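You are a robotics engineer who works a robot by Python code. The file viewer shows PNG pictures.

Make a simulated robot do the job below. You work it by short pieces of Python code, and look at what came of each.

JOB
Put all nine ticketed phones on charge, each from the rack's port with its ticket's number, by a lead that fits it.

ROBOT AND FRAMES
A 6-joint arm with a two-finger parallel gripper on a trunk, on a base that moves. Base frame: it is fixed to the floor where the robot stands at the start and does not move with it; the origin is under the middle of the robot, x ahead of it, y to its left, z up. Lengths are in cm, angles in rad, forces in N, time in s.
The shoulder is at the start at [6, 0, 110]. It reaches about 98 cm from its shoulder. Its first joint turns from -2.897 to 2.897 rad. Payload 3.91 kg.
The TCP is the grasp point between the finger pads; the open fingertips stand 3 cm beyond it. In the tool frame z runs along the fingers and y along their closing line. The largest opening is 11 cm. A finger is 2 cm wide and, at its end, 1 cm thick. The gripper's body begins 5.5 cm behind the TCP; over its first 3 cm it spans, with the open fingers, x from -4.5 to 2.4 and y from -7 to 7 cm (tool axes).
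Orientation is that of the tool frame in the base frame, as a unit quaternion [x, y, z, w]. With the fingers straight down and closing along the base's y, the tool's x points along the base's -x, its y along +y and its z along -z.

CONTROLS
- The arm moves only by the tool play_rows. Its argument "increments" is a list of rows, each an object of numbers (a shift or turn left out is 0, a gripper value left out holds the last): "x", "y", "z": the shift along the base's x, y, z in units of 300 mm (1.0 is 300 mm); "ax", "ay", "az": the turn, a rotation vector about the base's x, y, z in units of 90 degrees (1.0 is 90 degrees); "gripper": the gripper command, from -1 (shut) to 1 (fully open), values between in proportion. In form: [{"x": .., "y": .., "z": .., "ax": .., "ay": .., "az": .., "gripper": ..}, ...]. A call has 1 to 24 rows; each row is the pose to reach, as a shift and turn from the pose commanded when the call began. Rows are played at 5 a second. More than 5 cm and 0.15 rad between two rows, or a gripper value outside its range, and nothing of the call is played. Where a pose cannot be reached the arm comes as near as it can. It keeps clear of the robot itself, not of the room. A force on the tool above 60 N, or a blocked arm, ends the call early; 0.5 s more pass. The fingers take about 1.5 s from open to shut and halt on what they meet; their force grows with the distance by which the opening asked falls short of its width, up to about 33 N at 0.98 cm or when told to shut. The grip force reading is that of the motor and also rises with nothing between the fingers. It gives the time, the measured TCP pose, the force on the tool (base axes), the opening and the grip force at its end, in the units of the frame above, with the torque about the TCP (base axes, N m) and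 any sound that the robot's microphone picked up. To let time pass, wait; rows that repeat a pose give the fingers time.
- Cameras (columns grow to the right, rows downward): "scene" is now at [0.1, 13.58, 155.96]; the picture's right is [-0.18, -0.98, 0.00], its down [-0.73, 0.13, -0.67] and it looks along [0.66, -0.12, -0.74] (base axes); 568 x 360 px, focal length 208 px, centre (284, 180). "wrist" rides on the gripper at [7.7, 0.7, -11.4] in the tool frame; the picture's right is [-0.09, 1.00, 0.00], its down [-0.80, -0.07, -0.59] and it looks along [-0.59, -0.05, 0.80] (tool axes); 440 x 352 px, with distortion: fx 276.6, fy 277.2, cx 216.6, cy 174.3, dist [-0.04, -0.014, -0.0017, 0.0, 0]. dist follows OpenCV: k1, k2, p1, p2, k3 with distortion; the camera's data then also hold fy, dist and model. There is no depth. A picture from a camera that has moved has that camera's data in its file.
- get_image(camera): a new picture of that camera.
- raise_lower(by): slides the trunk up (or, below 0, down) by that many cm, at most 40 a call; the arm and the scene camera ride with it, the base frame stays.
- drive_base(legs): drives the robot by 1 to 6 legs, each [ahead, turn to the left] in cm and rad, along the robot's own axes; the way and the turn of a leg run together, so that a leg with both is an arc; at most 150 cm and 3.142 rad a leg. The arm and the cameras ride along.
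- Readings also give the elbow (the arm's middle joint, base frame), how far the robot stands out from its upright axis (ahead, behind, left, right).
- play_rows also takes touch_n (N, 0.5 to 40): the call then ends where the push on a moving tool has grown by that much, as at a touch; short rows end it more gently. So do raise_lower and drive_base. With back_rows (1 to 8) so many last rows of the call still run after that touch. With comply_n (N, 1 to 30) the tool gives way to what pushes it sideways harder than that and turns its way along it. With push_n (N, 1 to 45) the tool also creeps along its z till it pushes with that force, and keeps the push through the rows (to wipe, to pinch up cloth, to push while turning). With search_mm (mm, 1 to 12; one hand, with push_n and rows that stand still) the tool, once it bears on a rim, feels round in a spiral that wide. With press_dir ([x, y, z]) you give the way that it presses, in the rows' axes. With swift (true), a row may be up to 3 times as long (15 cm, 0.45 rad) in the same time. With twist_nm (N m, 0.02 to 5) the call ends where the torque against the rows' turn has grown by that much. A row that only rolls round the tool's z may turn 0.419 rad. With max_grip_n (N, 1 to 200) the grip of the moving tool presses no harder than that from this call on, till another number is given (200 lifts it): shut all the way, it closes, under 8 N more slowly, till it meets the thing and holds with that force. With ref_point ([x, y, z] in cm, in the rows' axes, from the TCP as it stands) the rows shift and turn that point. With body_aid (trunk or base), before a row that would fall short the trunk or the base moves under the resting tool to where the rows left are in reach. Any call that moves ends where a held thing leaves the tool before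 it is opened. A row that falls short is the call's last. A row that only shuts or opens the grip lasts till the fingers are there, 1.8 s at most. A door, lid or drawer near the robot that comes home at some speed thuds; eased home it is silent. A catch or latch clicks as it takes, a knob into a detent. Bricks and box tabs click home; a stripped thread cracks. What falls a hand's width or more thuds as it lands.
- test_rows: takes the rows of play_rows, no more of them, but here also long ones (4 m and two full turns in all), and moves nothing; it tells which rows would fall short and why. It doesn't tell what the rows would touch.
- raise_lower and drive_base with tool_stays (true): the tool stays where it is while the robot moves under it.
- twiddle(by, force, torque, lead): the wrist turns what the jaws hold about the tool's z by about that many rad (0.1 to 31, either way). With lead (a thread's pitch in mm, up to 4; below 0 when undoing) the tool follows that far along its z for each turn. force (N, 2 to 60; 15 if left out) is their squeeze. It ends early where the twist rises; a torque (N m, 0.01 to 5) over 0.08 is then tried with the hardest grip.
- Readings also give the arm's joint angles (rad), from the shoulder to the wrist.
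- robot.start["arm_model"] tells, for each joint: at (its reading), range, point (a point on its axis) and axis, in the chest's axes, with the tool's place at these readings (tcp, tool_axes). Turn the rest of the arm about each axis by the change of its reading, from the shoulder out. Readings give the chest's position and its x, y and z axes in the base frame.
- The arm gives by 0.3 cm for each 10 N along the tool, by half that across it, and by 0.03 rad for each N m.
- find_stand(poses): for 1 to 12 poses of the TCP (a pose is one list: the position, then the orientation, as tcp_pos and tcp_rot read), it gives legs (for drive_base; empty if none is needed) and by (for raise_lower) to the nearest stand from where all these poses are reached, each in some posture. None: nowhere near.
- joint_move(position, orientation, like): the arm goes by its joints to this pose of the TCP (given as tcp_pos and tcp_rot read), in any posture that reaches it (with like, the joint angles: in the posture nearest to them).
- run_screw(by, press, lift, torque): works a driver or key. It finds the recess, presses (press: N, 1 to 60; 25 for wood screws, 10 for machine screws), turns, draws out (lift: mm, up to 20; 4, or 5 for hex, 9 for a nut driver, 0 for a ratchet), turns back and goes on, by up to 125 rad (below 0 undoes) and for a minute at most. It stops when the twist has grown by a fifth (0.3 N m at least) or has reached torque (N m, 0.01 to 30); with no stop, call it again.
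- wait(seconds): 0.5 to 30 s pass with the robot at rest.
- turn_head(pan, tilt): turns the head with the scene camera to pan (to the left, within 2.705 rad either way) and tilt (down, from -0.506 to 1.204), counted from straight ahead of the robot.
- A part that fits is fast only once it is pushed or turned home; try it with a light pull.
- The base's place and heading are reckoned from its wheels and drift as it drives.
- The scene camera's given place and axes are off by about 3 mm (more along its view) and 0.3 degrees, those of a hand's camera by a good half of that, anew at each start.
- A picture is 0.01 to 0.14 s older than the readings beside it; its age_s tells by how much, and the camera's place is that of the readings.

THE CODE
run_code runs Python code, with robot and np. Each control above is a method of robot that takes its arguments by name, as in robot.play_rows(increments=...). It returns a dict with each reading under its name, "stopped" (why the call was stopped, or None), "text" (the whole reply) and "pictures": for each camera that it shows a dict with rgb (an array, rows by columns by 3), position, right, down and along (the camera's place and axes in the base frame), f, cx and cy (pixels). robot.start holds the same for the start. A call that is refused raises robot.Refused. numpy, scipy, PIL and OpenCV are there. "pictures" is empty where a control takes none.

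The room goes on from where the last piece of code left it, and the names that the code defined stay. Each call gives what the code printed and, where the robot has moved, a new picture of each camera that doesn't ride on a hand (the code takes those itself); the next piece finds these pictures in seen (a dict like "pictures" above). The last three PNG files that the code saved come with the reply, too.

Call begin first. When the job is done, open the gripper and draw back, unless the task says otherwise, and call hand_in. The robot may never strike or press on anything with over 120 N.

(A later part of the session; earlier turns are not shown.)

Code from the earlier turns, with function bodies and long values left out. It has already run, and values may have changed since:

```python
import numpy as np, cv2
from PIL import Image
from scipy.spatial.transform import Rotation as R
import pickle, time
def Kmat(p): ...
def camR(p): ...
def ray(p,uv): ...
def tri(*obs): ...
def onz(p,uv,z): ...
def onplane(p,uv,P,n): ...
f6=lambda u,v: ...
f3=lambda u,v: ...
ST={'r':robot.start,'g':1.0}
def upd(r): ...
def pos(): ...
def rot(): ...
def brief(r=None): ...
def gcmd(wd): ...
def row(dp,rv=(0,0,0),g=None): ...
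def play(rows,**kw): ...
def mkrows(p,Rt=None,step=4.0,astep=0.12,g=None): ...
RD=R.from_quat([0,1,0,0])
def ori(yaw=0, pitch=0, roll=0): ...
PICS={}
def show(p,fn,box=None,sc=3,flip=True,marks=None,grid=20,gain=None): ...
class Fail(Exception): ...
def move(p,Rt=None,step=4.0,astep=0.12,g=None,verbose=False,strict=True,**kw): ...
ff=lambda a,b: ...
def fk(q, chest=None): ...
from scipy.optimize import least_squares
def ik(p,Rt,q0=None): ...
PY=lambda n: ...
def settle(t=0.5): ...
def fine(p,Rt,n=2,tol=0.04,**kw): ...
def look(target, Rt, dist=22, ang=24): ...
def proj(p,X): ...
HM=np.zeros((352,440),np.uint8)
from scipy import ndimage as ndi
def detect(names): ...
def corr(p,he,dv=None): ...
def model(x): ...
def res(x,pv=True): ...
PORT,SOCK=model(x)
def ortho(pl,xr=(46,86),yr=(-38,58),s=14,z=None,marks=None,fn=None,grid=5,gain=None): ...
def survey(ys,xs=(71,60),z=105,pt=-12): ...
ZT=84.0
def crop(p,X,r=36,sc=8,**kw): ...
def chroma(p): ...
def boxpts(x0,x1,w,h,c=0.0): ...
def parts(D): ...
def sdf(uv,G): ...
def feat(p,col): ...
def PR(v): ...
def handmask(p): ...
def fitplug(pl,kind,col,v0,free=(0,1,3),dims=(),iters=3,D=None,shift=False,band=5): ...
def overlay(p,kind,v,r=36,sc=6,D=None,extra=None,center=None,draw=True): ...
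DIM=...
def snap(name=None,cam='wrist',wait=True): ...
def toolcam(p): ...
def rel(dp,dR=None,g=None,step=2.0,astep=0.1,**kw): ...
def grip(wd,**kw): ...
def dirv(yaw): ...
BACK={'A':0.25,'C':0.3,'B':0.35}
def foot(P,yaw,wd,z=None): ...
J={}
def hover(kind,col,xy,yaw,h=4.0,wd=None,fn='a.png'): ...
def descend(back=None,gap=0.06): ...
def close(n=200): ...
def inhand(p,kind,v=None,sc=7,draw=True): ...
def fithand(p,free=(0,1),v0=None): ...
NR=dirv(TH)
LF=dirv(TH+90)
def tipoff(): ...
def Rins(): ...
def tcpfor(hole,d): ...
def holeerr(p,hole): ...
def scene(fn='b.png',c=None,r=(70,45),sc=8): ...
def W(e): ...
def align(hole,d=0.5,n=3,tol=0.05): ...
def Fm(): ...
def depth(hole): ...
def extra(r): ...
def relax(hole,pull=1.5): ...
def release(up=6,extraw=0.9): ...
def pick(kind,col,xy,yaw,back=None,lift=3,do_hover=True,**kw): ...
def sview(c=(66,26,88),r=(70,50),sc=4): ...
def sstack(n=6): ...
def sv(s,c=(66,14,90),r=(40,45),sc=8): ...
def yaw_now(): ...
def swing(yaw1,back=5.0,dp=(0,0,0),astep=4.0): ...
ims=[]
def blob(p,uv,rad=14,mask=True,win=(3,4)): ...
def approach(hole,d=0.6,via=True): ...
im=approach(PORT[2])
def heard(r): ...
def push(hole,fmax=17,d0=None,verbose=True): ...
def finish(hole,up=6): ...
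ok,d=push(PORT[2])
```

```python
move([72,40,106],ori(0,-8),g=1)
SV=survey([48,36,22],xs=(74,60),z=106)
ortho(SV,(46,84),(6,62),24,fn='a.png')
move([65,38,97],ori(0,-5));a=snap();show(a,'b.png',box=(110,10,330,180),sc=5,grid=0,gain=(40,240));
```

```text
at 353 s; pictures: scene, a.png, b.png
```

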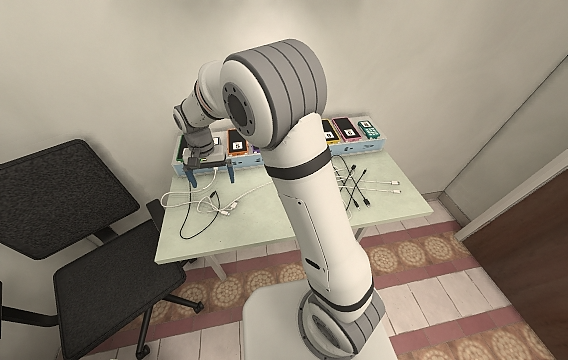

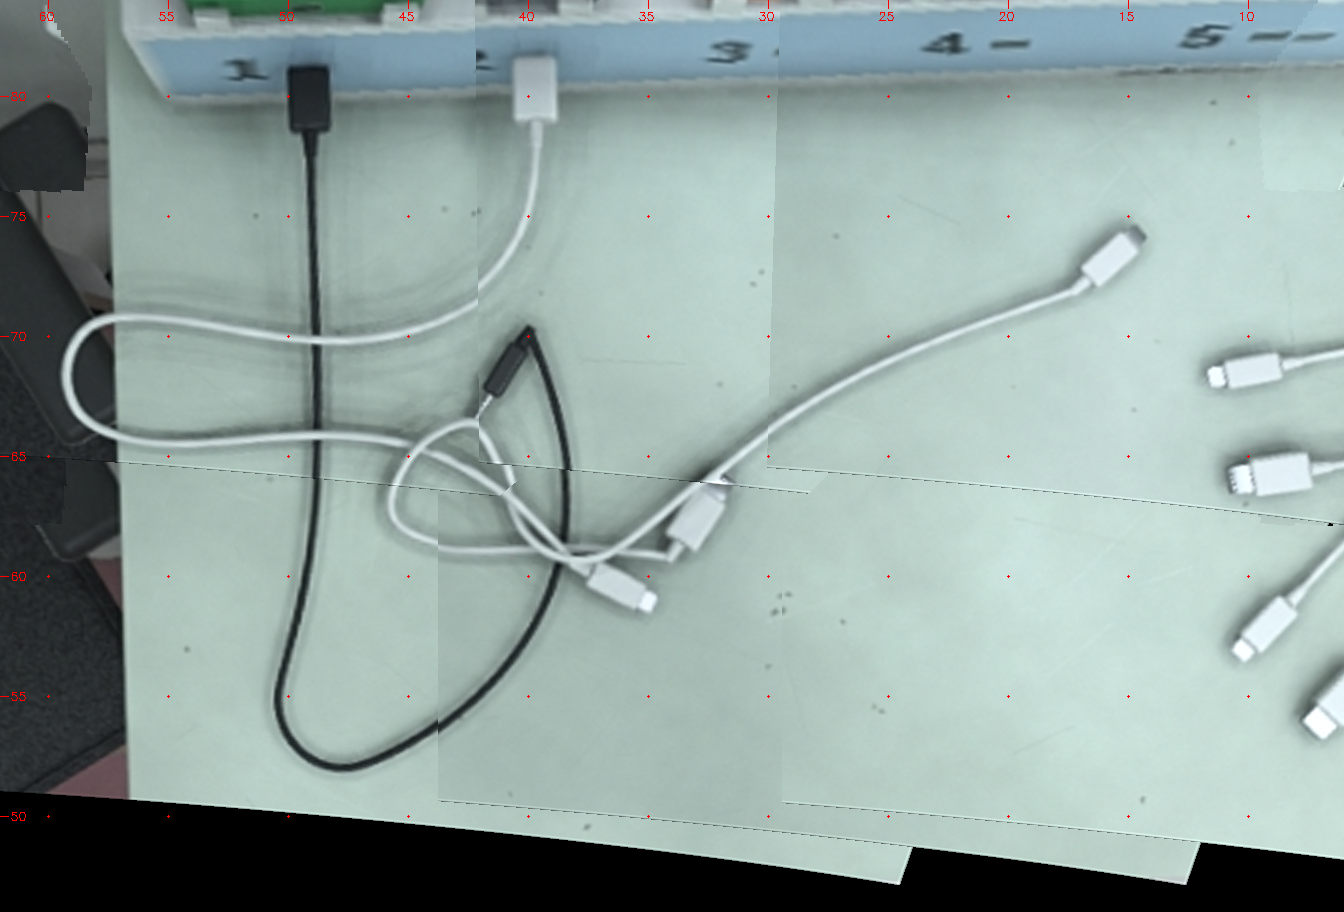

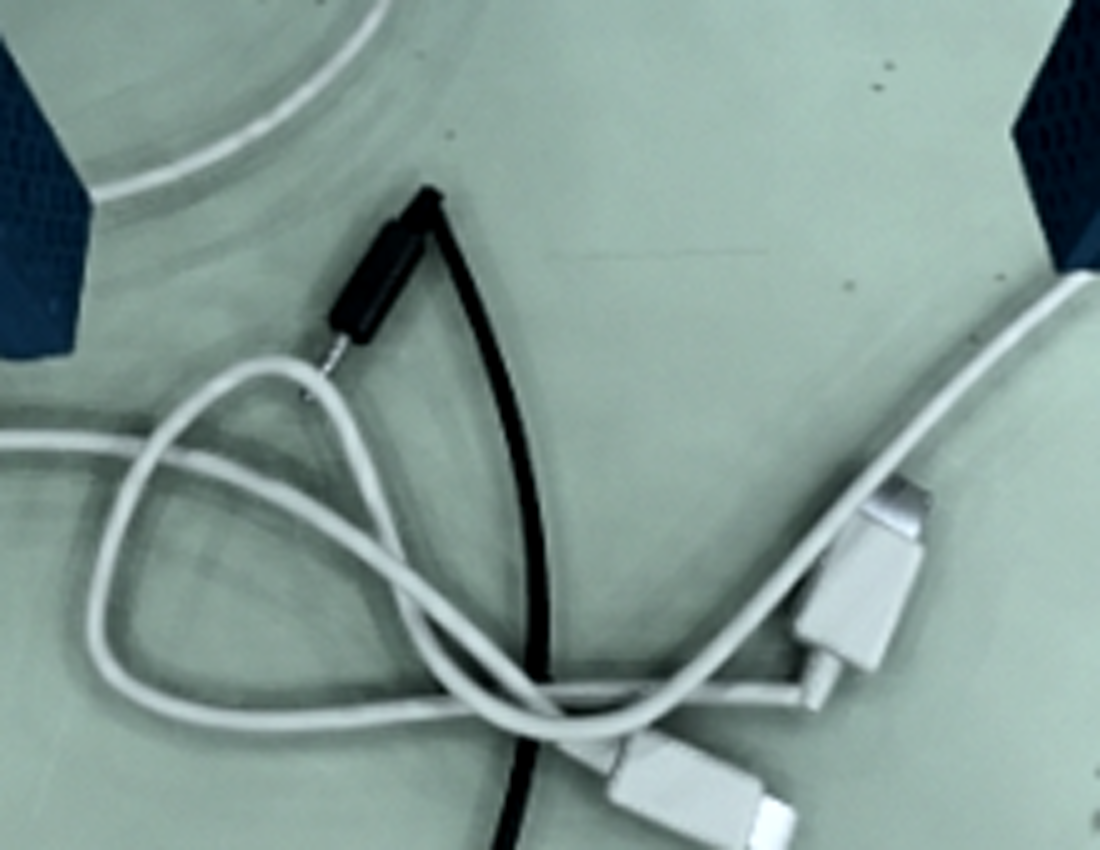

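```python
def feats(p):
    im=p['rgb'].astype(float);L=im.mean(2)+20
    return np.dstack([np.log(L)*3,(im[...,1]-0.5*(im[...,0]+im[...,2]))/L*16,(im[...,2]-im[...,0])/L*6])
def sgm(x): return 1/(1+np.exp(np.clip(x,-30,30)))
def fit2(pl,kind,v0,free=(0,1,3),starts=None,band=4.5,usemask=True):
    D=DIM[kind];free=list(free);v0=np.array(v0,float)
    body,met,rl=parts(D);top=boxpts(-D['L']/2+.06,D['L']/2-.06,D['W']-.12,0.001)+[0,0,D['H']/2]
    F=[feats(p) for p in pl];M=[handmask(p) if usemask else np.zeros((352,440),bool) for p in pl]
    def mk(v,bd,sg):
        sets=[]
        for p,f,m in zip(pl,F,M):
            b,me,re=[proj(p,PR(v).apply(q)+v[:3]) for q in (body,met,rl)];al=np.vstack([b,me,re])
            lo=np.floor(al.min(0)-10).astype(int);hi=np.ceil(al.max(0)+10).astype(int)
            U,V=np.meshgrid(np.arange(max(lo[0],0),min(hi[0],440)),np.arange(max(lo[1],0),min(hi[1],352)));G=np.c_[U.ravel(),V.ravel()]
            ok=(np.minimum(sdf(b,G),sdf(me,G))<bd)&~m[G[:,1],G[:,0]];G=G[ok]
            f2=ndi.gaussian_filter(f,(sg*.8,sg*.8,0)) if sg>0.7 else f
            sets.append((G,f2[G[:,1],G[:,0]],(G-G.mean(0))/20))
        return sets
    def rs(w,sets,sg):
        out=[];Rm=PR(w).as_matrix();ps=[q@Rm.T+w[:3] for q in (body,met,rl,top)]
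        for p,(G,y,Gn) in zip(pl,sets):
            sb,sm,sr,st=[sdf(proj(p,q),G) for q in ps];k=sg*0.7
            mb=sgm(np.minimum(sb,sr)/k);mt=sgm(st/k);mm=(1-mb)*sgm(sm/k);bg=1-mb-mm
            A=np.c_[mb,mt,mm,bg,bg*np.exp(-np.maximum(sb,0)/4),bg*Gn[:,0],bg*Gn[:,1],mt*Gn[:,0],mt*Gn[:,1]]
            c=np.linalg.solve(A.T@A+1e-3*np.eye(A.shape[1]),A.T@y);out.append((A@c-y).ravel())
        return np.concatenate(out)
    sc=np.array([.1,.1,.1,3,3,3])[free]
    def run(v,sets,sg):
        def f(z):
            w=v.copy();w[free]+=(z-1)*sc;return rs(w,sets,sg)
        so=least_squares(f,np.ones(len(free)),diff_step=0.03,max_nfev=14,loss='soft_l1',f_scale=0.4)
        w=v.copy();w[free]+=(so.x-1)*sc;return w,so.cost/len(so.fun)
    sets=mk(v0,band+3,1.2);best=None
    for s in (starts if starts is not None else (0,-0.35,0.35)):
        v=v0.copy();v[:3]+=PR(v0).apply([s,0,0]);w,c=run(v,sets,1.2)
        if best is None or c<best[1]: best=(w,c)
    w,c=run(best[0],mk(best[0],band,0.6),0.6)
    return w,c
def fithand(p,free=(0,1),v0=None): return fit2([toolcam(p)],J['kind'],J['h'] if v0 is None else v0,free=free)
def hover(kind,col,xy,yaw,h=4.0,wd=None,fn='a.png',free=(0,1,3),open_=5.0):
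    wd=wd or DIM[kind]['W']+1.1
    P=np.r_[xy[:2],ZT+3+h]-dirv(yaw)*BACK[kind]
    move(P,ori(yaw),g=gcmd(open_),step=2.5)
    p=snap()
    v,e=fit2([p],kind,[xy[0],xy[1],ZT+DIM[kind]['H']/2,yaw,0,0],free=free)
    J.update(kind=kind,col=col,v=v,p=p,wd=wd)
    G=v[:3]-dirv(v[3])*BACK[kind]
    print('plug',v,'fit %.3f'%e)
    im=overlay(p,kind,v,r=55,sc=5,extra=foot(G,v[3],wd)); J['im']=im
    if fn: Image.fromarray(im).save(fn)
    return v
t0=time.time()
v,c=fit2([J['p']],'A',[63.9,18.1,84.39,-125,0,0]);print(v,c);i1=overlay(J['p'],'A',v,r=40,sc=5)
v,c=fithand(PICS['h3'],v0=[0.13,0.07,-2.67,0,0,0]);print(v,c);i2=inhand(PICS['h3'],'A',v,sc=5)
v,c=fithand(J['pa'],v0=[0.13,0.07,-2.67,0,0,0]);print(v,c,time.time()-t0);i3=inhand(J['pa'],'A',v,sc=5)
Image.fromarray(np.hstack([i1,i2,i3])).save('b.png')
move([68.5,41.2,98],ori(148))
hover('B','k',[68.6,41.0],148,h=6,wd=1.7);
```

```text
[  64.074   18.019   84.39  -127.501    0.       0.   ] 0.011943142498798808
[ 0.166  0.026 -2.67   0.     0.     0.   ] 0.01689144590497336
[ 0.228  0.029 -2.67   0.     0.     0.   ] 0.009307022358212971 1.9898395538330078
plug [ 68.536  40.85   84.4   147.744   0.      0.   ] fit 0.027
at 359 s; pictures: scene, b.png, a.png
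```

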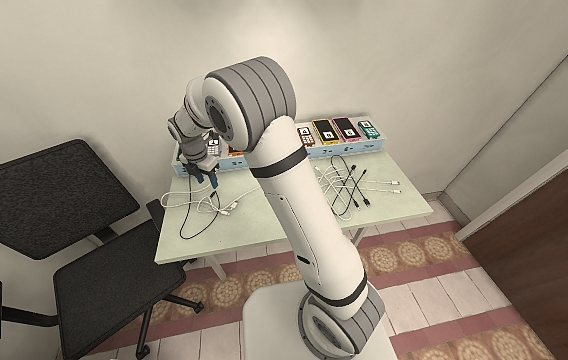

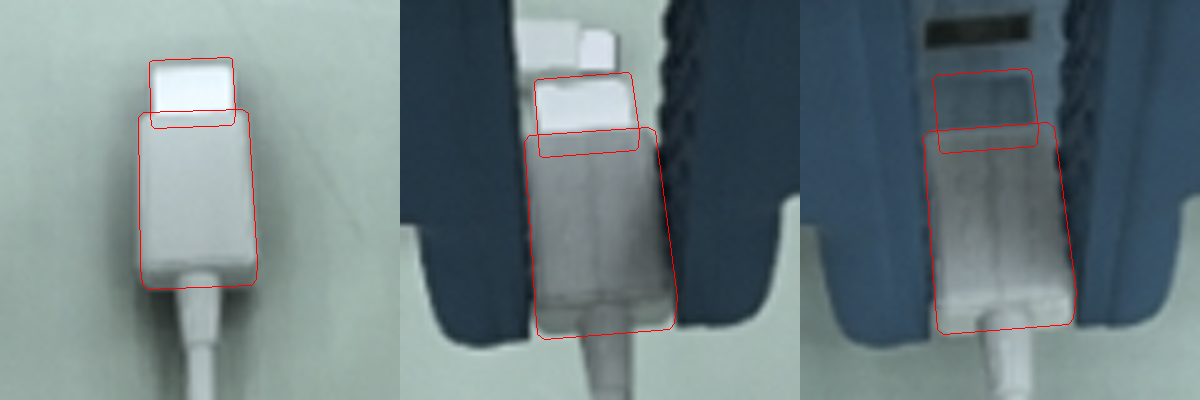

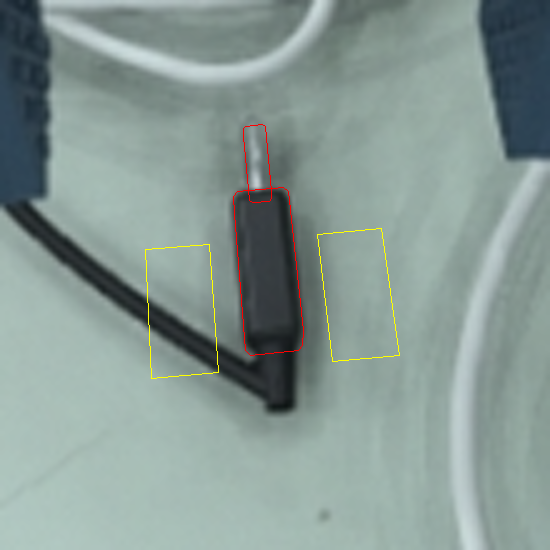

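```python
def descend(back=None,gap=0.06,slide=0.0,side=0.0):
    kind,v,p,wd=J['kind'],J['v'],J['p'],J['wd']
    back=BACK[kind] if back is None else back
    G=v[:3]+dirv(v[3])*(slide-back)+dirv(v[3]+90)*side;G[2]=ZT+3+1.3
    grip(wd)
    d=G-p['tcp'];rel([d[0],d[1],0],ori(v[3])*p['rot'].inv(),step=1.0);rel([0,0,d[2]],step=0.7);settle()
    r=rel([0,0,-1.7],step=0.12,touch_n=2.0)
    p=snap();z=p['tcp'][2];print('touch',bool(r['stopped']),'tip z above table %.2f'%(z-3-ZT),ST['r']['force'])
    rel([0,0,gap])
    if slide or side: 
        if z-3-ZT<0.25: rel(-dirv(v[3])*slide,step=0.2)
    J['side']=side
    return z-3-ZT
def pick(kind=None,col=None,xy=None,yaw=None,back=None,lift=3,slide=0.0,side=0.0,**kw):
    if kind: hover(kind,col,xy,yaw,fn=None,**kw)
    kind=J['kind']
    tz=descend(back,slide=slide,side=side)
    p0=snap()
    if tz>0.25:
        Image.fromarray(np.hstack([cv2.resize(J['im'],(480,480)),inhand(p0,kind,v=np.array([.2,0,-2.7,0,0,0]),sc=6,draw=False)])).save('a.png');raise Fail('fingers landed high')
    close(); p1=snap(); rel([0,0,lift],step=0.5); p2=snap()
    J['h']=np.array([(BACK[kind] if back is None else back)-0.05,0.05,-3+DIM[kind]['H']/2-0.06,0,0,0])
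    h1,e1=fithand(p1);h2,e2=fithand(p2);print('hand',h1[:2],h2[:2],'%.3f %.3f'%(e1,e2),'w',ST['r']['grip_width']);J['h']=h2
    J['ims']=[cv2.resize(J['im'],(320,320)),inhand(p0,kind,sc=4,draw=False),inhand(p1,kind,sc=4,draw=False),inhand(p2,kind,sc=4)];J['p2']=p2
    Image.fromarray(np.hstack(J['ims'])).save('a.png')
J['wd']=1.45
pick(slide=1.15,back=0.4)
```

```text
touch True tip z above table 0.36 [1.3, 0.2, 0.2]
Traceback (most recent call last):
  File "code42", line 28, in <module>
    pick(slide=1.15,back=0.4)
    ~~~~^^^^^^^^^^^^^^^^^^^^^
  File "code42", line 21, in pick
    Image.fromarray(np.hstack([cv2.resize(J['im'],(480,480)),inhand(p0,kind,v=np.array([.2,0,-2.7,0,0,0]),sc=6,draw=False)])).save('a.png');raise Fail('fingers landed high')
                                                                                                                                            ^^^^^^^^^^^^^^^^^^^^^^^^^^^^^^^^^
Fail: fingers landed high
at 367 s; pictures: scene, a.png
```

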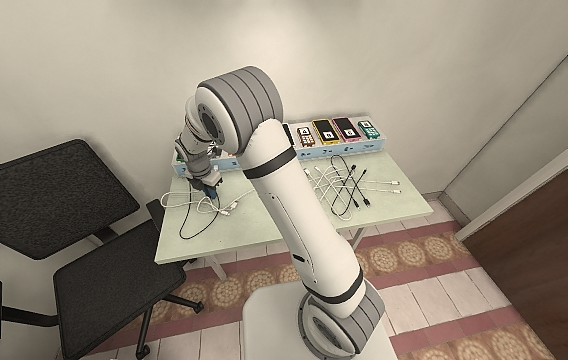

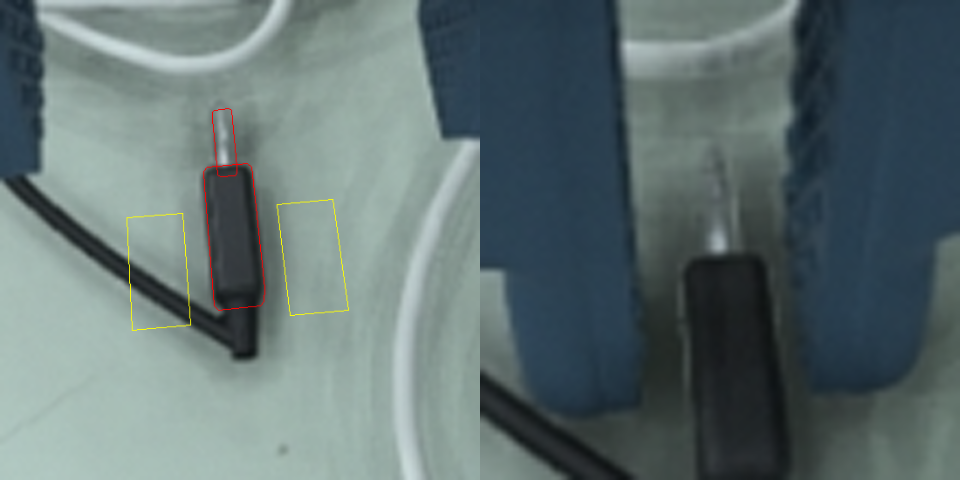

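```python
def touchdown(gap=0.06):
    zs=[]
    for i in range(3):
        z0=pos()[2]-3-ZT
        r=rel([0,0,-(max(z0,0)+0.4)],step=0.1,touch_n=2.5)
        p=snap();z=p['tcp'][2]-3-ZT;zs.append(round(z,2))
        if z<0.17 or (i>0 and zs[-2]-z<0.08): break
    print('touch',zs,ST['r']['force']);rel([0,0,gap]);return z
def descend(back=None,gap=0.06,slide=0.0,side=0.0):
    kind,v,p,wd=J['kind'],J['v'],J['p'],J['wd']
    back=BACK[kind] if back is None else back
    G=v[:3]+dirv(v[3])*(slide-back)+dirv(v[3]+90)*side;G[2]=ZT+3+1.3
    grip(wd)
    d=G-p['tcp'];rel([d[0],d[1],0],ori(v[3])*p['rot'].inv(),step=1.0);rel([0,0,d[2]],step=0.7);settle()
    z=touchdown(gap)
    if slide and z<0.25: rel(-dirv(v[3])*slide,step=0.2)
    return z
def grab(back=None,lift=3):
    kind=J['kind'];p0=snap()
    close(); p1=snap(); rel([0,0,lift],step=0.5); p2=snap()
    J['h']=np.array([(BACK[kind] if back is None else back)-0.05,0.05,-3+DIM[kind]['H']/2-0.06,0,0,0])
    h1,e1=fithand(p1);h2,e2=fithand(p2);print('hand',h1[:2],h2[:2],'%.3f %.3f'%(e1,e2),'w',ST['r']['grip_width']);J['h']=h2
    J['ims']=[cv2.resize(J['im'],(320,320)),inhand(p0,kind,sc=4,draw=False),inhand(p1,kind,sc=4,draw=False),inhand(p2,kind,sc=4)];J['p2']=p2
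    Image.fromarray(np.hstack(J['ims'])).save('a.png')
def pick(kind=None,col=None,xy=None,yaw=None,back=None,lift=3,slide=0.0,side=0.0,**kw):
    if kind: hover(kind,col,xy,yaw,fn=None,**kw)
    kind=J['kind']
    tz=descend(back,slide=slide,side=side)
    if tz>0.25:
        Image.fromarray(np.hstack([cv2.resize(J['im'],(480,480)),inhand(snap(),kind,v=np.array([.2,0,-2.7,0,0,0]),sc=6,draw=False)])).save('a.png');raise Fail('fingers landed high')
    grab(back,lift)
z=touchdown()
if z<0.25:
    rel(-dirv(J['v'][3])*1.15,step=0.2);grab(0.4)
```

```text
touch [np.float64(0.23), np.float64(0.23)] [0.6, 0.5, 2.3]
grip 0.77 32.4 [0.6, -0.1, 0.6]
hand [ 0.421 -0.015] [ 0.185 -0.   ] 0.033 0.058 w 0.77
at 377 s; pictures: scene, a.png
```

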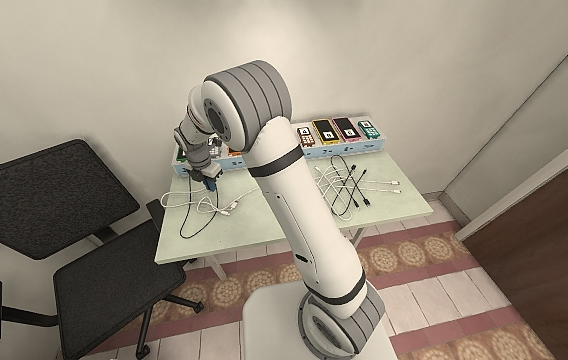

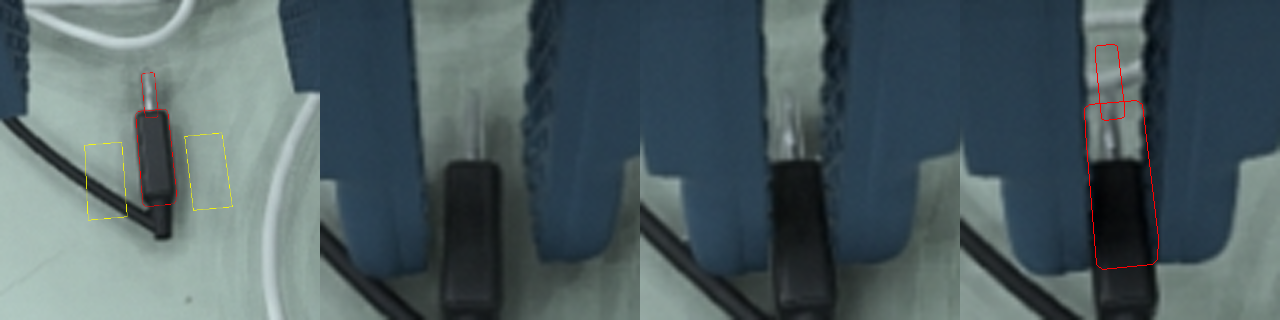

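```python
rel([0,0,2],step=0.5)
move([73,35,92],ori(5),step=0.7,astep=0.08)
def setdown(wd=None,up=4):
    move([pos()[0],pos()[1],ZT+3+1.0],None,step=0.6);settle();touchdown(0.03)
    grip(wd or DIM[J['kind']]['W']+0.9);settle();rel([0,0,up],step=0.6)
setdown()
hover('B','k',pos()[:2]-dirv(5)[:2]*0.8,5,wd=1.8);
```

```text
touch [np.float64(0.34), np.float64(0.34)] [0.4, 0.0, 0.6]
plug [72.355 34.757 84.4    5.036  0.     0.   ] fit 0.014
at 397 s; pictures: scene, a.png
```

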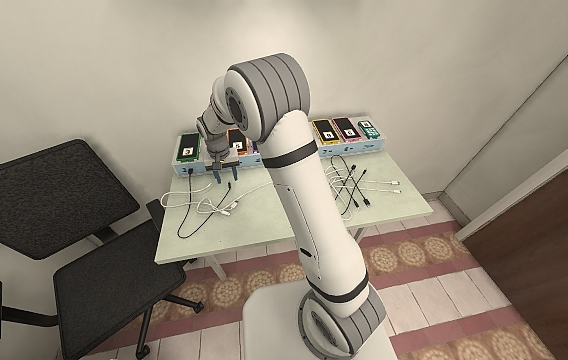

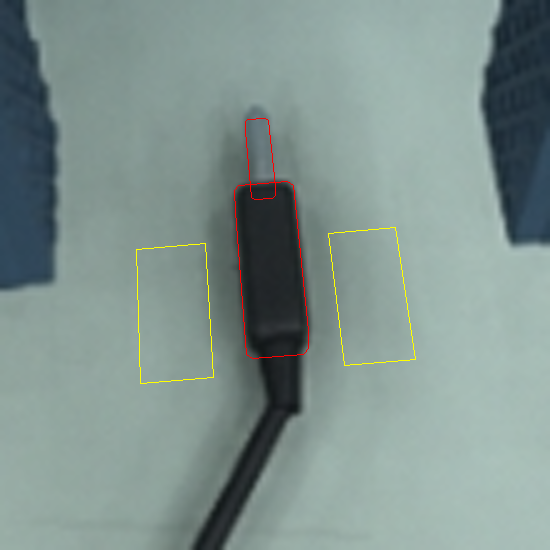

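```python
DIM['B']['ml']=1.4
pick(back=0.4)
rel([-1,0,7],step=0.7)
im=approach(SOCK[2],d=0.6);Image.fromarray(im).save('b.png')
```

```text
touch [np.float64(0.1)] [0.4, 0.2, 0.8]
grip 0.75 33.0 [0.2, -0.1, -0.2]
hand [0.248 0.09 ] [0.253 0.073] 0.027 0.038 w 0.75
 err [-0.086 -0.12  -0.168] prior [-0.115 -0.217 -0.186] ang 0.005
 err [ 0.065  0.024 -0.079] prior [ 0.02   0.055 -0.115] ang 0.003
 err [-0.041  0.023  0.214] prior [-0.015  0.021  0.234] ang 0.003
 err [ 0.084  0.001 -0.062] prior [ 0.033  0.034 -0.103] ang 0.003
at 419 s; pictures: scene, a.png, b.png
```

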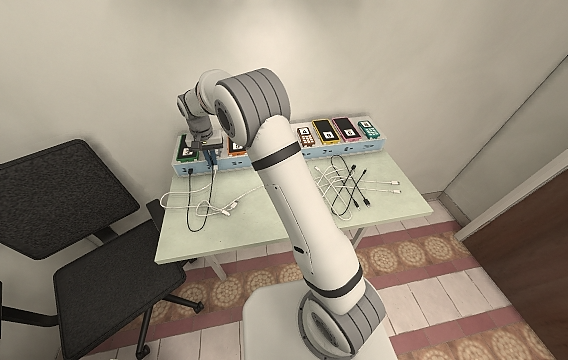

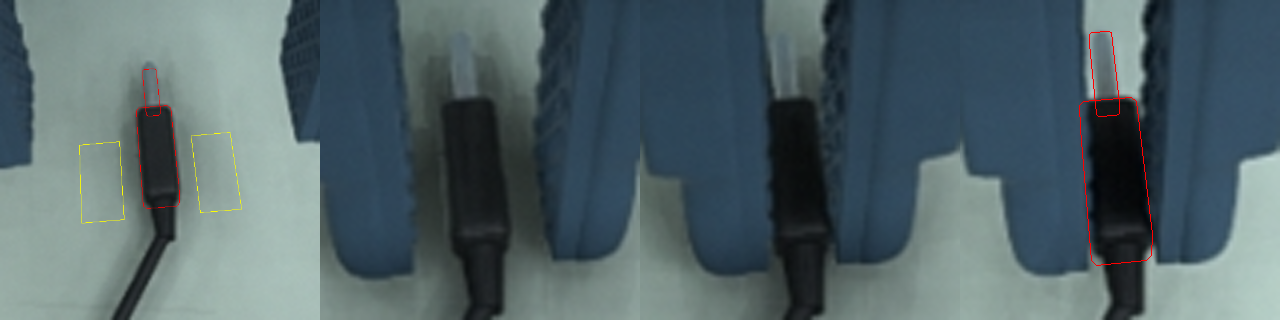

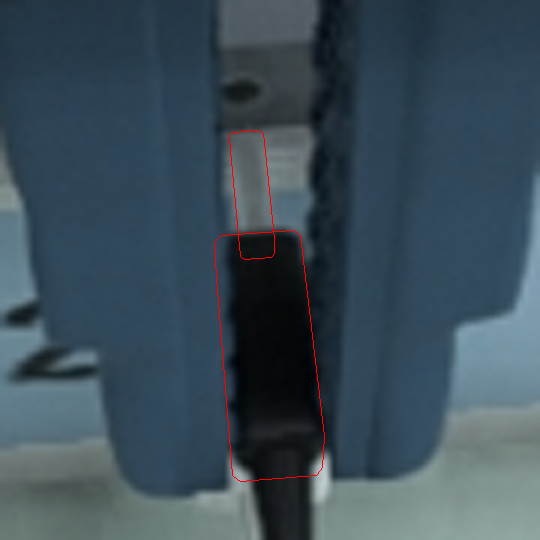

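```python
ok,d=push(SOCK[2],fmax=14)
Image.fromarray(inhand(snap(),'B',draw=False)).save('a.png')
```

```text
0.11/0 0.13/0 0.24/4 0.49/2 0.66/2 0.69/4 0.77/7 0.81/9 1.06/8 1.23/9*heard: snap 1.47/9 1.47/11 1.43/14 | lat [-0.013  0.173] [ 1.319 -0.9  ]
at 443 s; pictures: scene, a.png
```

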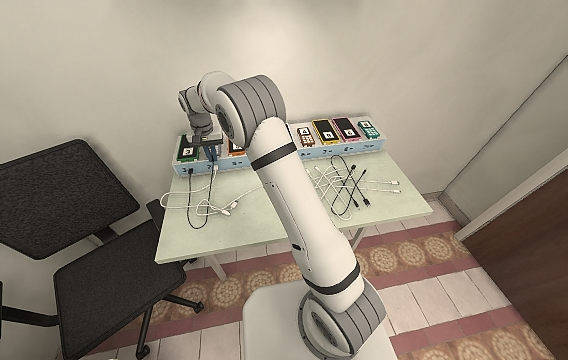

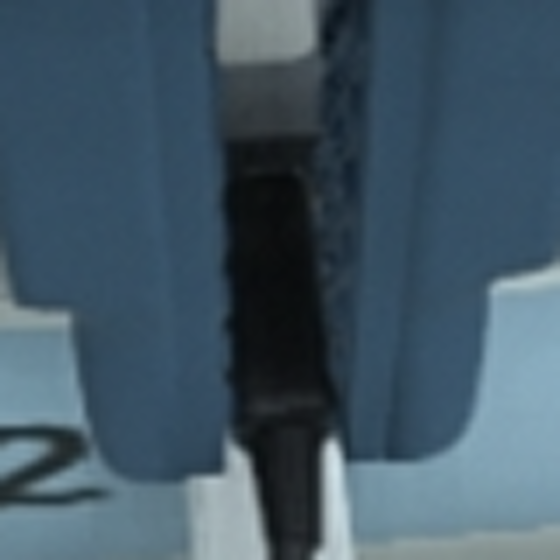

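```python
im=finish(SOCK[2])
move([78,39,104],ori(0,0),g=1);a=snap()
Image.fromarray(np.hstack([im,crop(a,SOCK[2]+NR*3,r=50,sc=4)])).save('a.png')
SV=survey([45,30],xs=(74,62),z=106)
ortho(SV,(48,84),(10,62),22,fn='b.png');
```

```text
relaxed [1.265 0.091 0.078] [ 2.376 -0.869  2.   ]
at 462 s; pictures: scene, a.png, b.png
```

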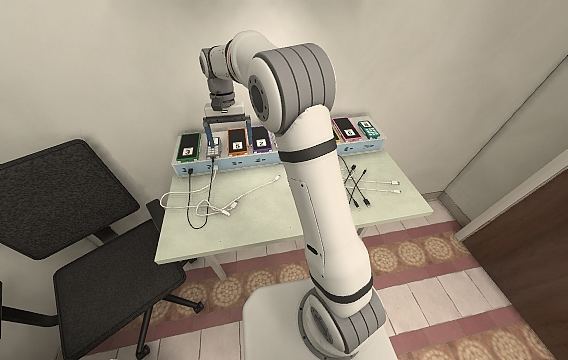

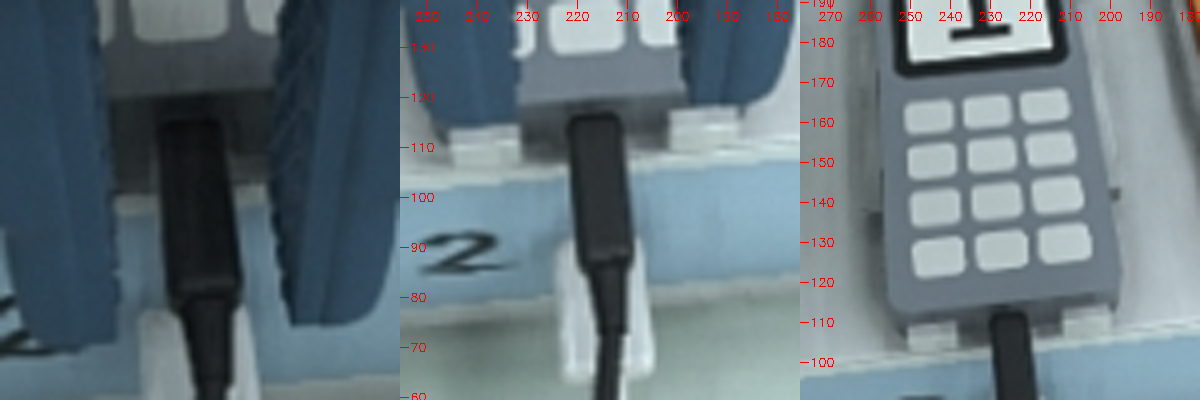

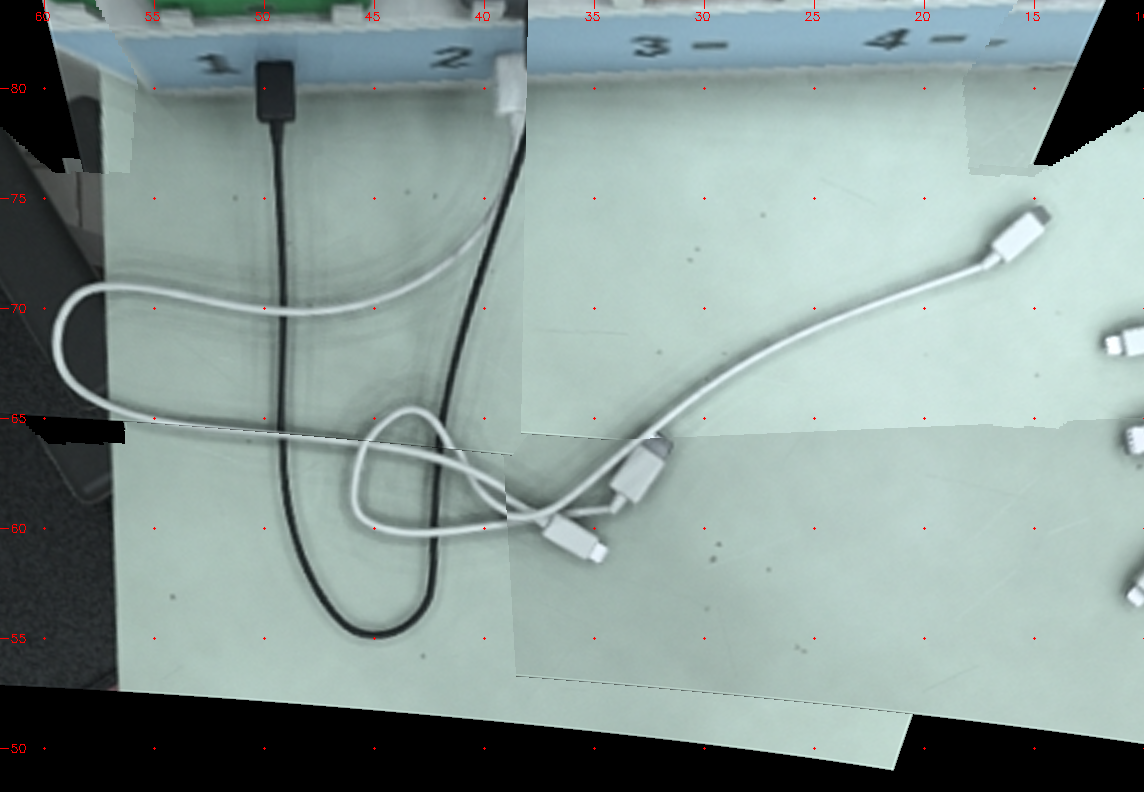

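```python
ims=[]
move([55,30,118],ori(0),g=gcmd(2.4))
for yw in (0,-90,90):
    move([52,30,127],ori(yw),g=gcmd(2.4));settle();s=sstack(2)
    u,v=np.round(proj(s,pos()+[0,0,6])[0]).astype(int);r=60;sc=4
    c=cv2.resize(s['rgb'][max(v-r,0):max(v-r,0)+2*r,u-r:u+r],None,fx=sc,fy=sc,interpolation=cv2.INTER_CUBIC)
    for zz,col in((-5.5,(255,0,0)),):
        B=np.array([[-4.5,-7,zz],[-4.5,7,zz],[2.4,7,zz],[2.4,-7,zz]]);uv=proj(s,pos()+rot().apply(B))
        cv2.polylines(c,[np.round((uv-[u-r,max(v-r,0)]+.5)*sc).astype(np.int32)],True,col,1)
    ims.append(c)
Image.fromarray(np.hstack(ims)).save('a.png')
```

```text
move err 0.25 2.327
t 470.7 p [51.99, 29.75, 126.98] q [0.929, 0.369, -0.001, 0.001] F [-0.1, 0.7, 0.4] T [0.01, 0.04, 0.0] w 2.35 0.0 stop None []
time: 470.7
tcp_pos: [51.99, 29.75, 126.98]
tcp_rot: [0.929, 0.369, -0.001, 0.001]
force: [-0.1, 0.7, 0.4]
torque: [0.01, 0.04, 0.0]
grip_width: 2.35
gripper_force: 0.0
joint angles: [-0.611, -0.127, 0.0, 1.606, 0.0, 1.667, 3.011]
elbow: [22.31, 8.49, 140.29]
out of reach, approached as far as the arm can: row 8 (row 8: joint 6 at its end (1 is at the shoulder); short by 0.1 cm and 0.122 rad)
joints allow a turn about the tool's z of: [0.0, -5.934]
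trunk travel left (down, up): [-42.6, 18.4]
robot x, y, heading: [17.65, 8.93, 0.011]
stands out: [43.6, 26.0, 27.3, 26.3]
chest position: [17.51, 9.14, 100.01]
chest axes: [[0.9999, 0.0145, 0.0], [-0.0145, 0.9999, 0.0], [0.0, 0.0, 1.0]]
head pan, tilt: [-0.182, 0.84]
Traceback (most recent call last):
  File "code48", line 5, in <module>
    move([52,30,127],ori(yw),g=gcmd(2.4));settle();s=sstack(2)
    ~~~~^^^^^^^^^^^^^^^^^^^^^^^^^^^^^^^^^
  File "code6", line 12, in move
    if bad and strict: print(r['text']); raise Fail('move')
                                         ^^^^^^^^^^^^^^^^^^
Fail: move
at 471 s; pictures: scene
```

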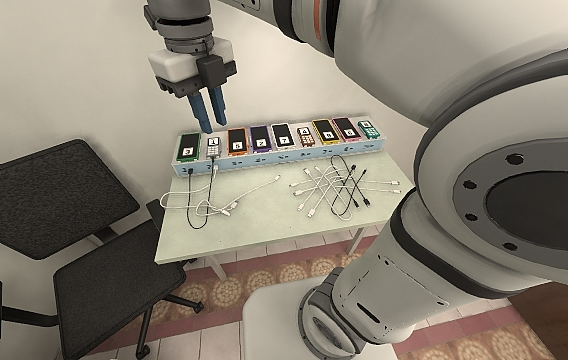

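```python
def wrap(a): return (a+180)%360-180
def radial(P): return np.degrees(np.arctan2(P[1]-9.1,P[0]-23.5))
_move=move
def move(p,Rt=None,**kw):
    p=np.array(p,float)
    if Rt is not None:
        f=(Rt*RD.inv()).apply([1,0,0]);y1=np.degrees(np.arctan2(f[1],f[0]));y0=yaw_now()
        a0=radial(pos())+wrap(y0-radial(pos()));a1=radial(p)+wrap(y1-radial(p))
        if abs(a1-a0)>150:
            _move((p+pos())/2,R.from_euler('z',(a0+a1)/2-y1,degrees=True)*Rt,**kw)
    return _move(p,Rt,**kw)
def handview():
    settle();s=sstack(2)
    u,v=np.round(proj(s,pos()+[0,0,6])[0]).astype(int);r=60;sc=4
    c=cv2.resize(s['rgb'][max(v-r,0):max(v-r,0)+2*r,u-r:u+r],None,fx=sc,fy=sc,interpolation=cv2.INTER_CUBIC)
    B=np.array([[-4.5,-7,-5.5],[-4.5,7,-5.5],[2.4,7,-5.5],[2.4,-7,-5.5]]);uv=proj(s,pos()+rot().apply(B))
    cv2.polylines(c,[np.round((uv-[u-r,max(v-r,0)]+.5)*sc).astype(np.int32)],True,(255,0,0),1);return c
ims=ims[:2];move([52,30,127],ori(-170+360),g=gcmd(2.4));ims.append(handview())
Image.fromarray(np.hstack(ims)).save('a.png')
```

```text
at 482 s; pictures: scene, a.png
```

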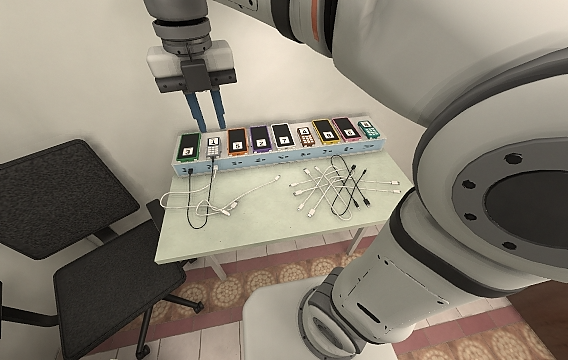

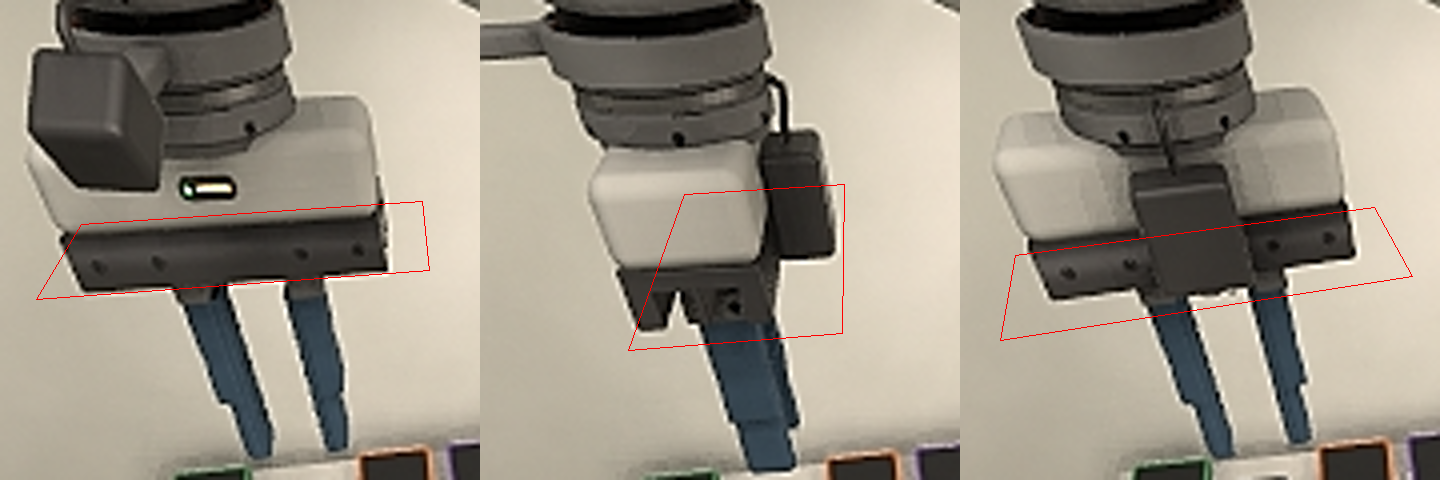

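```python
move([70,16,100],ori(-50),g=gcmd(4))
pick('C','w',[73.2,15.7],-50,open_=4)
```

```text
plug [ 73.213  15.891  84.31  -48.119   0.      0.   ] fit 0.007
touch [np.float64(-0.05)] [-0.2, 0.5, 1.4]
grip 1.12 32.5 [-0.3, 0.5, 0.7]
hand [0.397 0.032] [0.294 0.054] 0.019 0.018 w 1.12
at 503 s; pictures: scene, a.png
```

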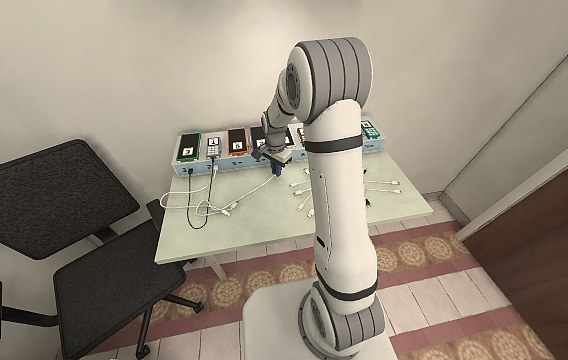

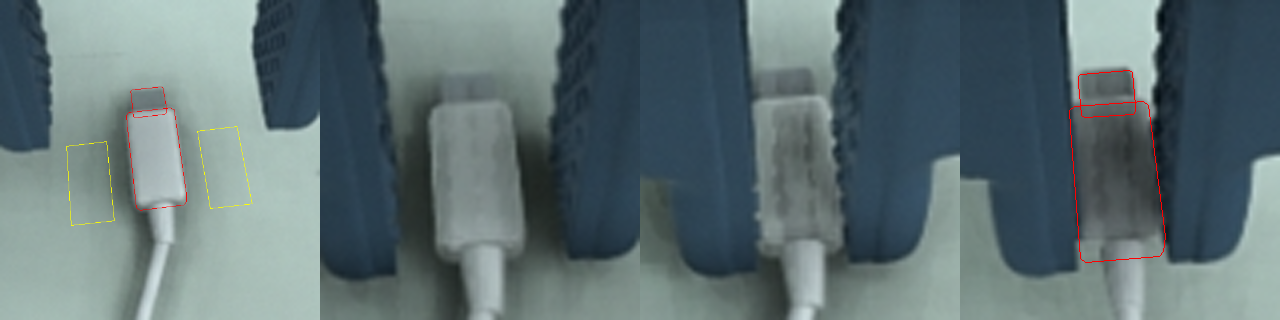

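```python
J['h'][0]=0.35
move([71,23,99],ori(-35),step=0.8);move([73,36,104],ori(-15),step=0.8);move([74,46,102],ori(0),step=0.8)
im=approach(SOCK[1],d=0.6);Image.fromarray(np.hstack([im,cv2.resize(sview(c=(66,38,88),r=(45,45),sc=6),(540,540))])).save('a.png');print(Fm())
```

```text
err [ 0.072 -0.002 -0.236] prior [ 0.165  0.005 -0.168] ang 0.008
 err [-0.014  0.189  0.144] prior [0.034 0.02  0.186] ang 0.004
 err [-0.135 -0.134  0.119] prior [-0.141 -0.255  0.122] ang 0.004
 err [ 0.022  0.009 -0.087] prior [ 0.051 -0.057 -0.063] ang 0.006
[ 0.414  0.488 -0.9  ]
at 522 s; pictures: scene, a.png
```

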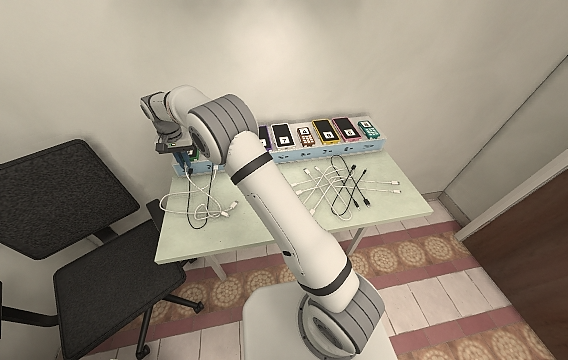

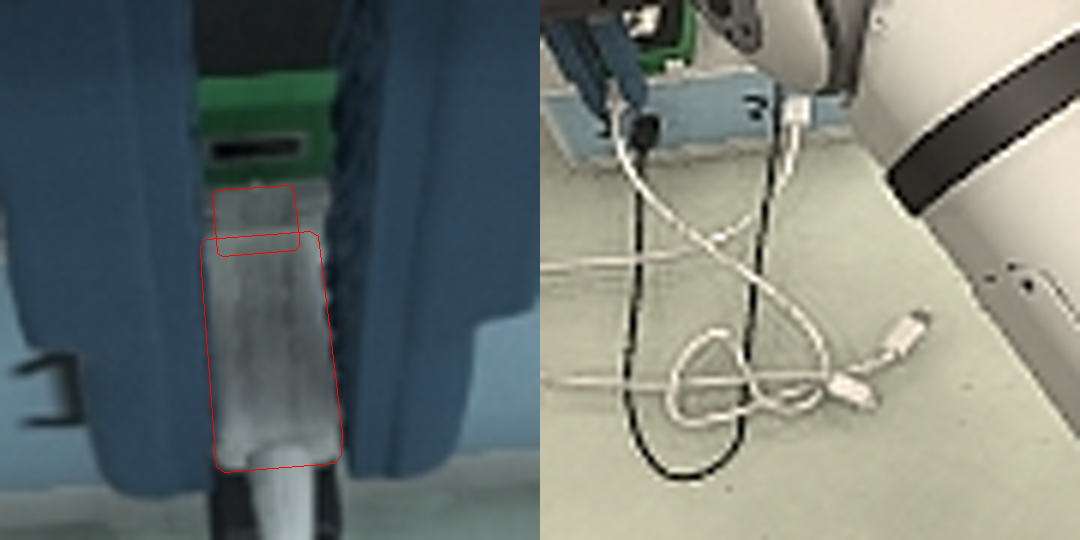

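```python
HS={'A':(1.28,0.5),'C':(0.9,0.32),'B':(0.4,0.4)}
def findhole(p,hole,kind,win=4.0):
    w,h=HS[kind];g=np.sqrt(p['rgb'].astype(np.float32).mean(2))
    if kind=='B':
        a=np.linspace(0,2*np.pi,16,endpoint=False);E=np.c_[np.cos(a)*w/2,np.sin(a)*h/2];N=np.c_[np.cos(a),np.sin(a)]
    else:
        t=np.linspace(-.42,.42,7);u=np.linspace(-.25,.25,5)
        E=np.vstack([np.c_[t*w,np.full(7,h/2)],np.c_[t*w,np.full(7,-h/2)],np.c_[np.full(5,w/2),u*h],np.c_[np.full(5,-w/2),u*h]])
        N=np.array([[0,1]]*7+[[0,-1]]*7+[[1,0]]*5+[[-1,0]]*5)
    to=lambda E:proj(p,hole+np.outer(E[:,0],LF)+np.outer(E[:,1],[0,0,1]))
    e=to(E);n=to(E+N*0.01)-e;n/=np.linalg.norm(n,axis=1)[:,None]
    ds=np.arange(-win,win+.01,0.2);DX,DY=np.meshgrid(ds,ds);S=np.c_[DX.ravel(),DY.ravel()]
    smp=lambda q:ndi.map_coordinates(g,[q[None,:,1]+S[:,1:2],q[None,:,0]+S[:,0:1]],order=1)
    d=smp(e+n*0.9)-smp(e-n*0.9);sc=(np.sign(d)*np.sqrt(np.abs(d))).mean(1)
    sc=ndi.gaussian_filter(sc.reshape(DX.shape),1.0).ravel();i=sc.argmax()
    return proj(p,hole)[0]+S[i],float(sc[i])
def holeerr(p,hole):
    b=findhole(p,hole,J['kind'])
    tip=p['tcp']+(p['rot']*RD.inv()).apply(tipoff())
    if b[1]<0.45: X=hole;print('hole not seen',b[1])
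    else:
        o,v=ray(p,b[0]);X=o+v*np.dot(hole-o,v)
    e=X-tip;e0=hole-tip
    return np.array([e@NR,e@LF,e[2]]),np.array([e0@NR,e0@LF,e0[2]]),b
def align(hole,d=0.5,n=4,tol=0.07):
    for i in range(n):
        p=snap();e,e0,b=holeerr(p,hole);e=e-[d,0,0];a=Rins()*p['rot'].inv()
        print(' err',e.round(2),'prior',(e0-[d,0,0]).round(2),'sc %.2f'%b[1]);J['b']=b[0]
        if (np.abs(e[1:]).max()<tol and abs(e[0])<0.25) or i==n-1: break
        k=np.where(np.abs(e)>0.3,0.9,0.6)
        rel(W(e*k),a if a.magnitude()>0.008 else None,step=0.5)
    return p,e
def approach(hole,d=0.6,via=True):
    P=tcpfor(hole,d)
    if via: move(P-NR*3+[0,0,2.0],Rins(),step=1.0,astep=0.07);settle()
    move(P,Rins(),step=0.7)
    p,e=align(hole,d=d,n=5)
    J['pa']=p;J['hole']=hole;J['e']=e
    return alview(p)
def alview(p,r=42,sc=5):
    q=toolcam(p);o,v=ray(q,J['b']);X=o+v*17
    return overlay(q,J['kind'],J['h'],r=r,sc=sc,center=[1.0,0,-2.6],extra=[np.array([X+[0,-.1,0],X+[0,.1,0]]),np.array([X+[-.1,0,0],X+[.1,0,0]])])
p,e=align(SOCK[1],d=0.55);im=alview(p)
ok,d=push(SOCK[1],fmax=14)
Image.fromarray(np.hstack([im,cv2.resize(inhand(snap(),'C',draw=False),(420,420))])).save('a.png')
```

```text
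err [ 0.06 -0.08 -0.05] prior [ 0.09 -0.06 -0.03] sc 1.61
 err [ 0.02 -0.08 -0.02] prior [ 0.01 -0.09 -0.03] sc 1.57
 err [ 0.03 -0.01  0.02] prior [ 0.01 -0.03  0.01] sc 1.65
-0.21/1 0.11/2 0.09/6 0.17/6 0.22/8 0.25/10 0.51/9*heard: snap 0.60/10 0.61/11 0.62/18 | lat [ 0.017 -0.013] [-0.882  0.9  ]
at 542 s; pictures: scene, a.png
```

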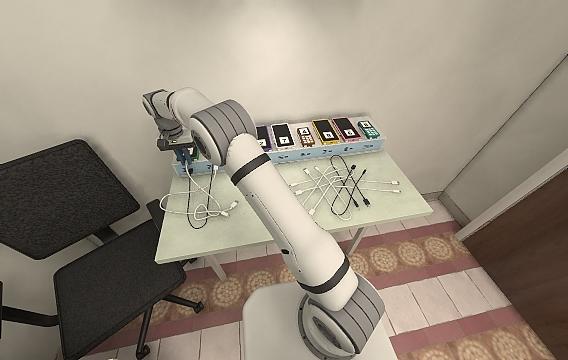

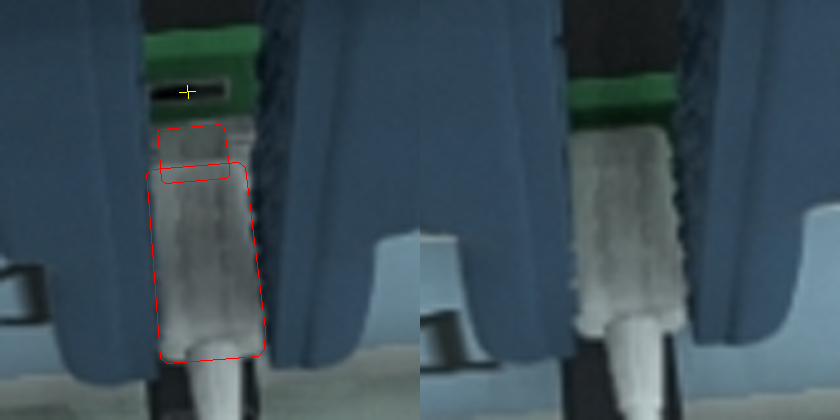

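```python
def relax(hole,pull=0.8):
    for i in range(10):
        F=Fm()
        if F[0]>pull-1.0: break
        d=np.array([np.clip((F[0]-pull)/36,-0.4,0),F[1]/80,F[2]/80])
        rel(W(d),step=0.15)
    print(' relaxed',depth(hole).round(2),F.round(1))
im=finish(SOCK[1]);Image.fromarray(im).save('b.png')
move([66,36,102],ori(0,-8),g=1);a=snap()
ortho([a],(52,76),(24,52),30,fn='a.png');
```

```text
relaxed [ 0.65 -0.11  0.13] [0.6 1.7 1.2]
at 554 s; pictures: scene, b.png, a.png
```

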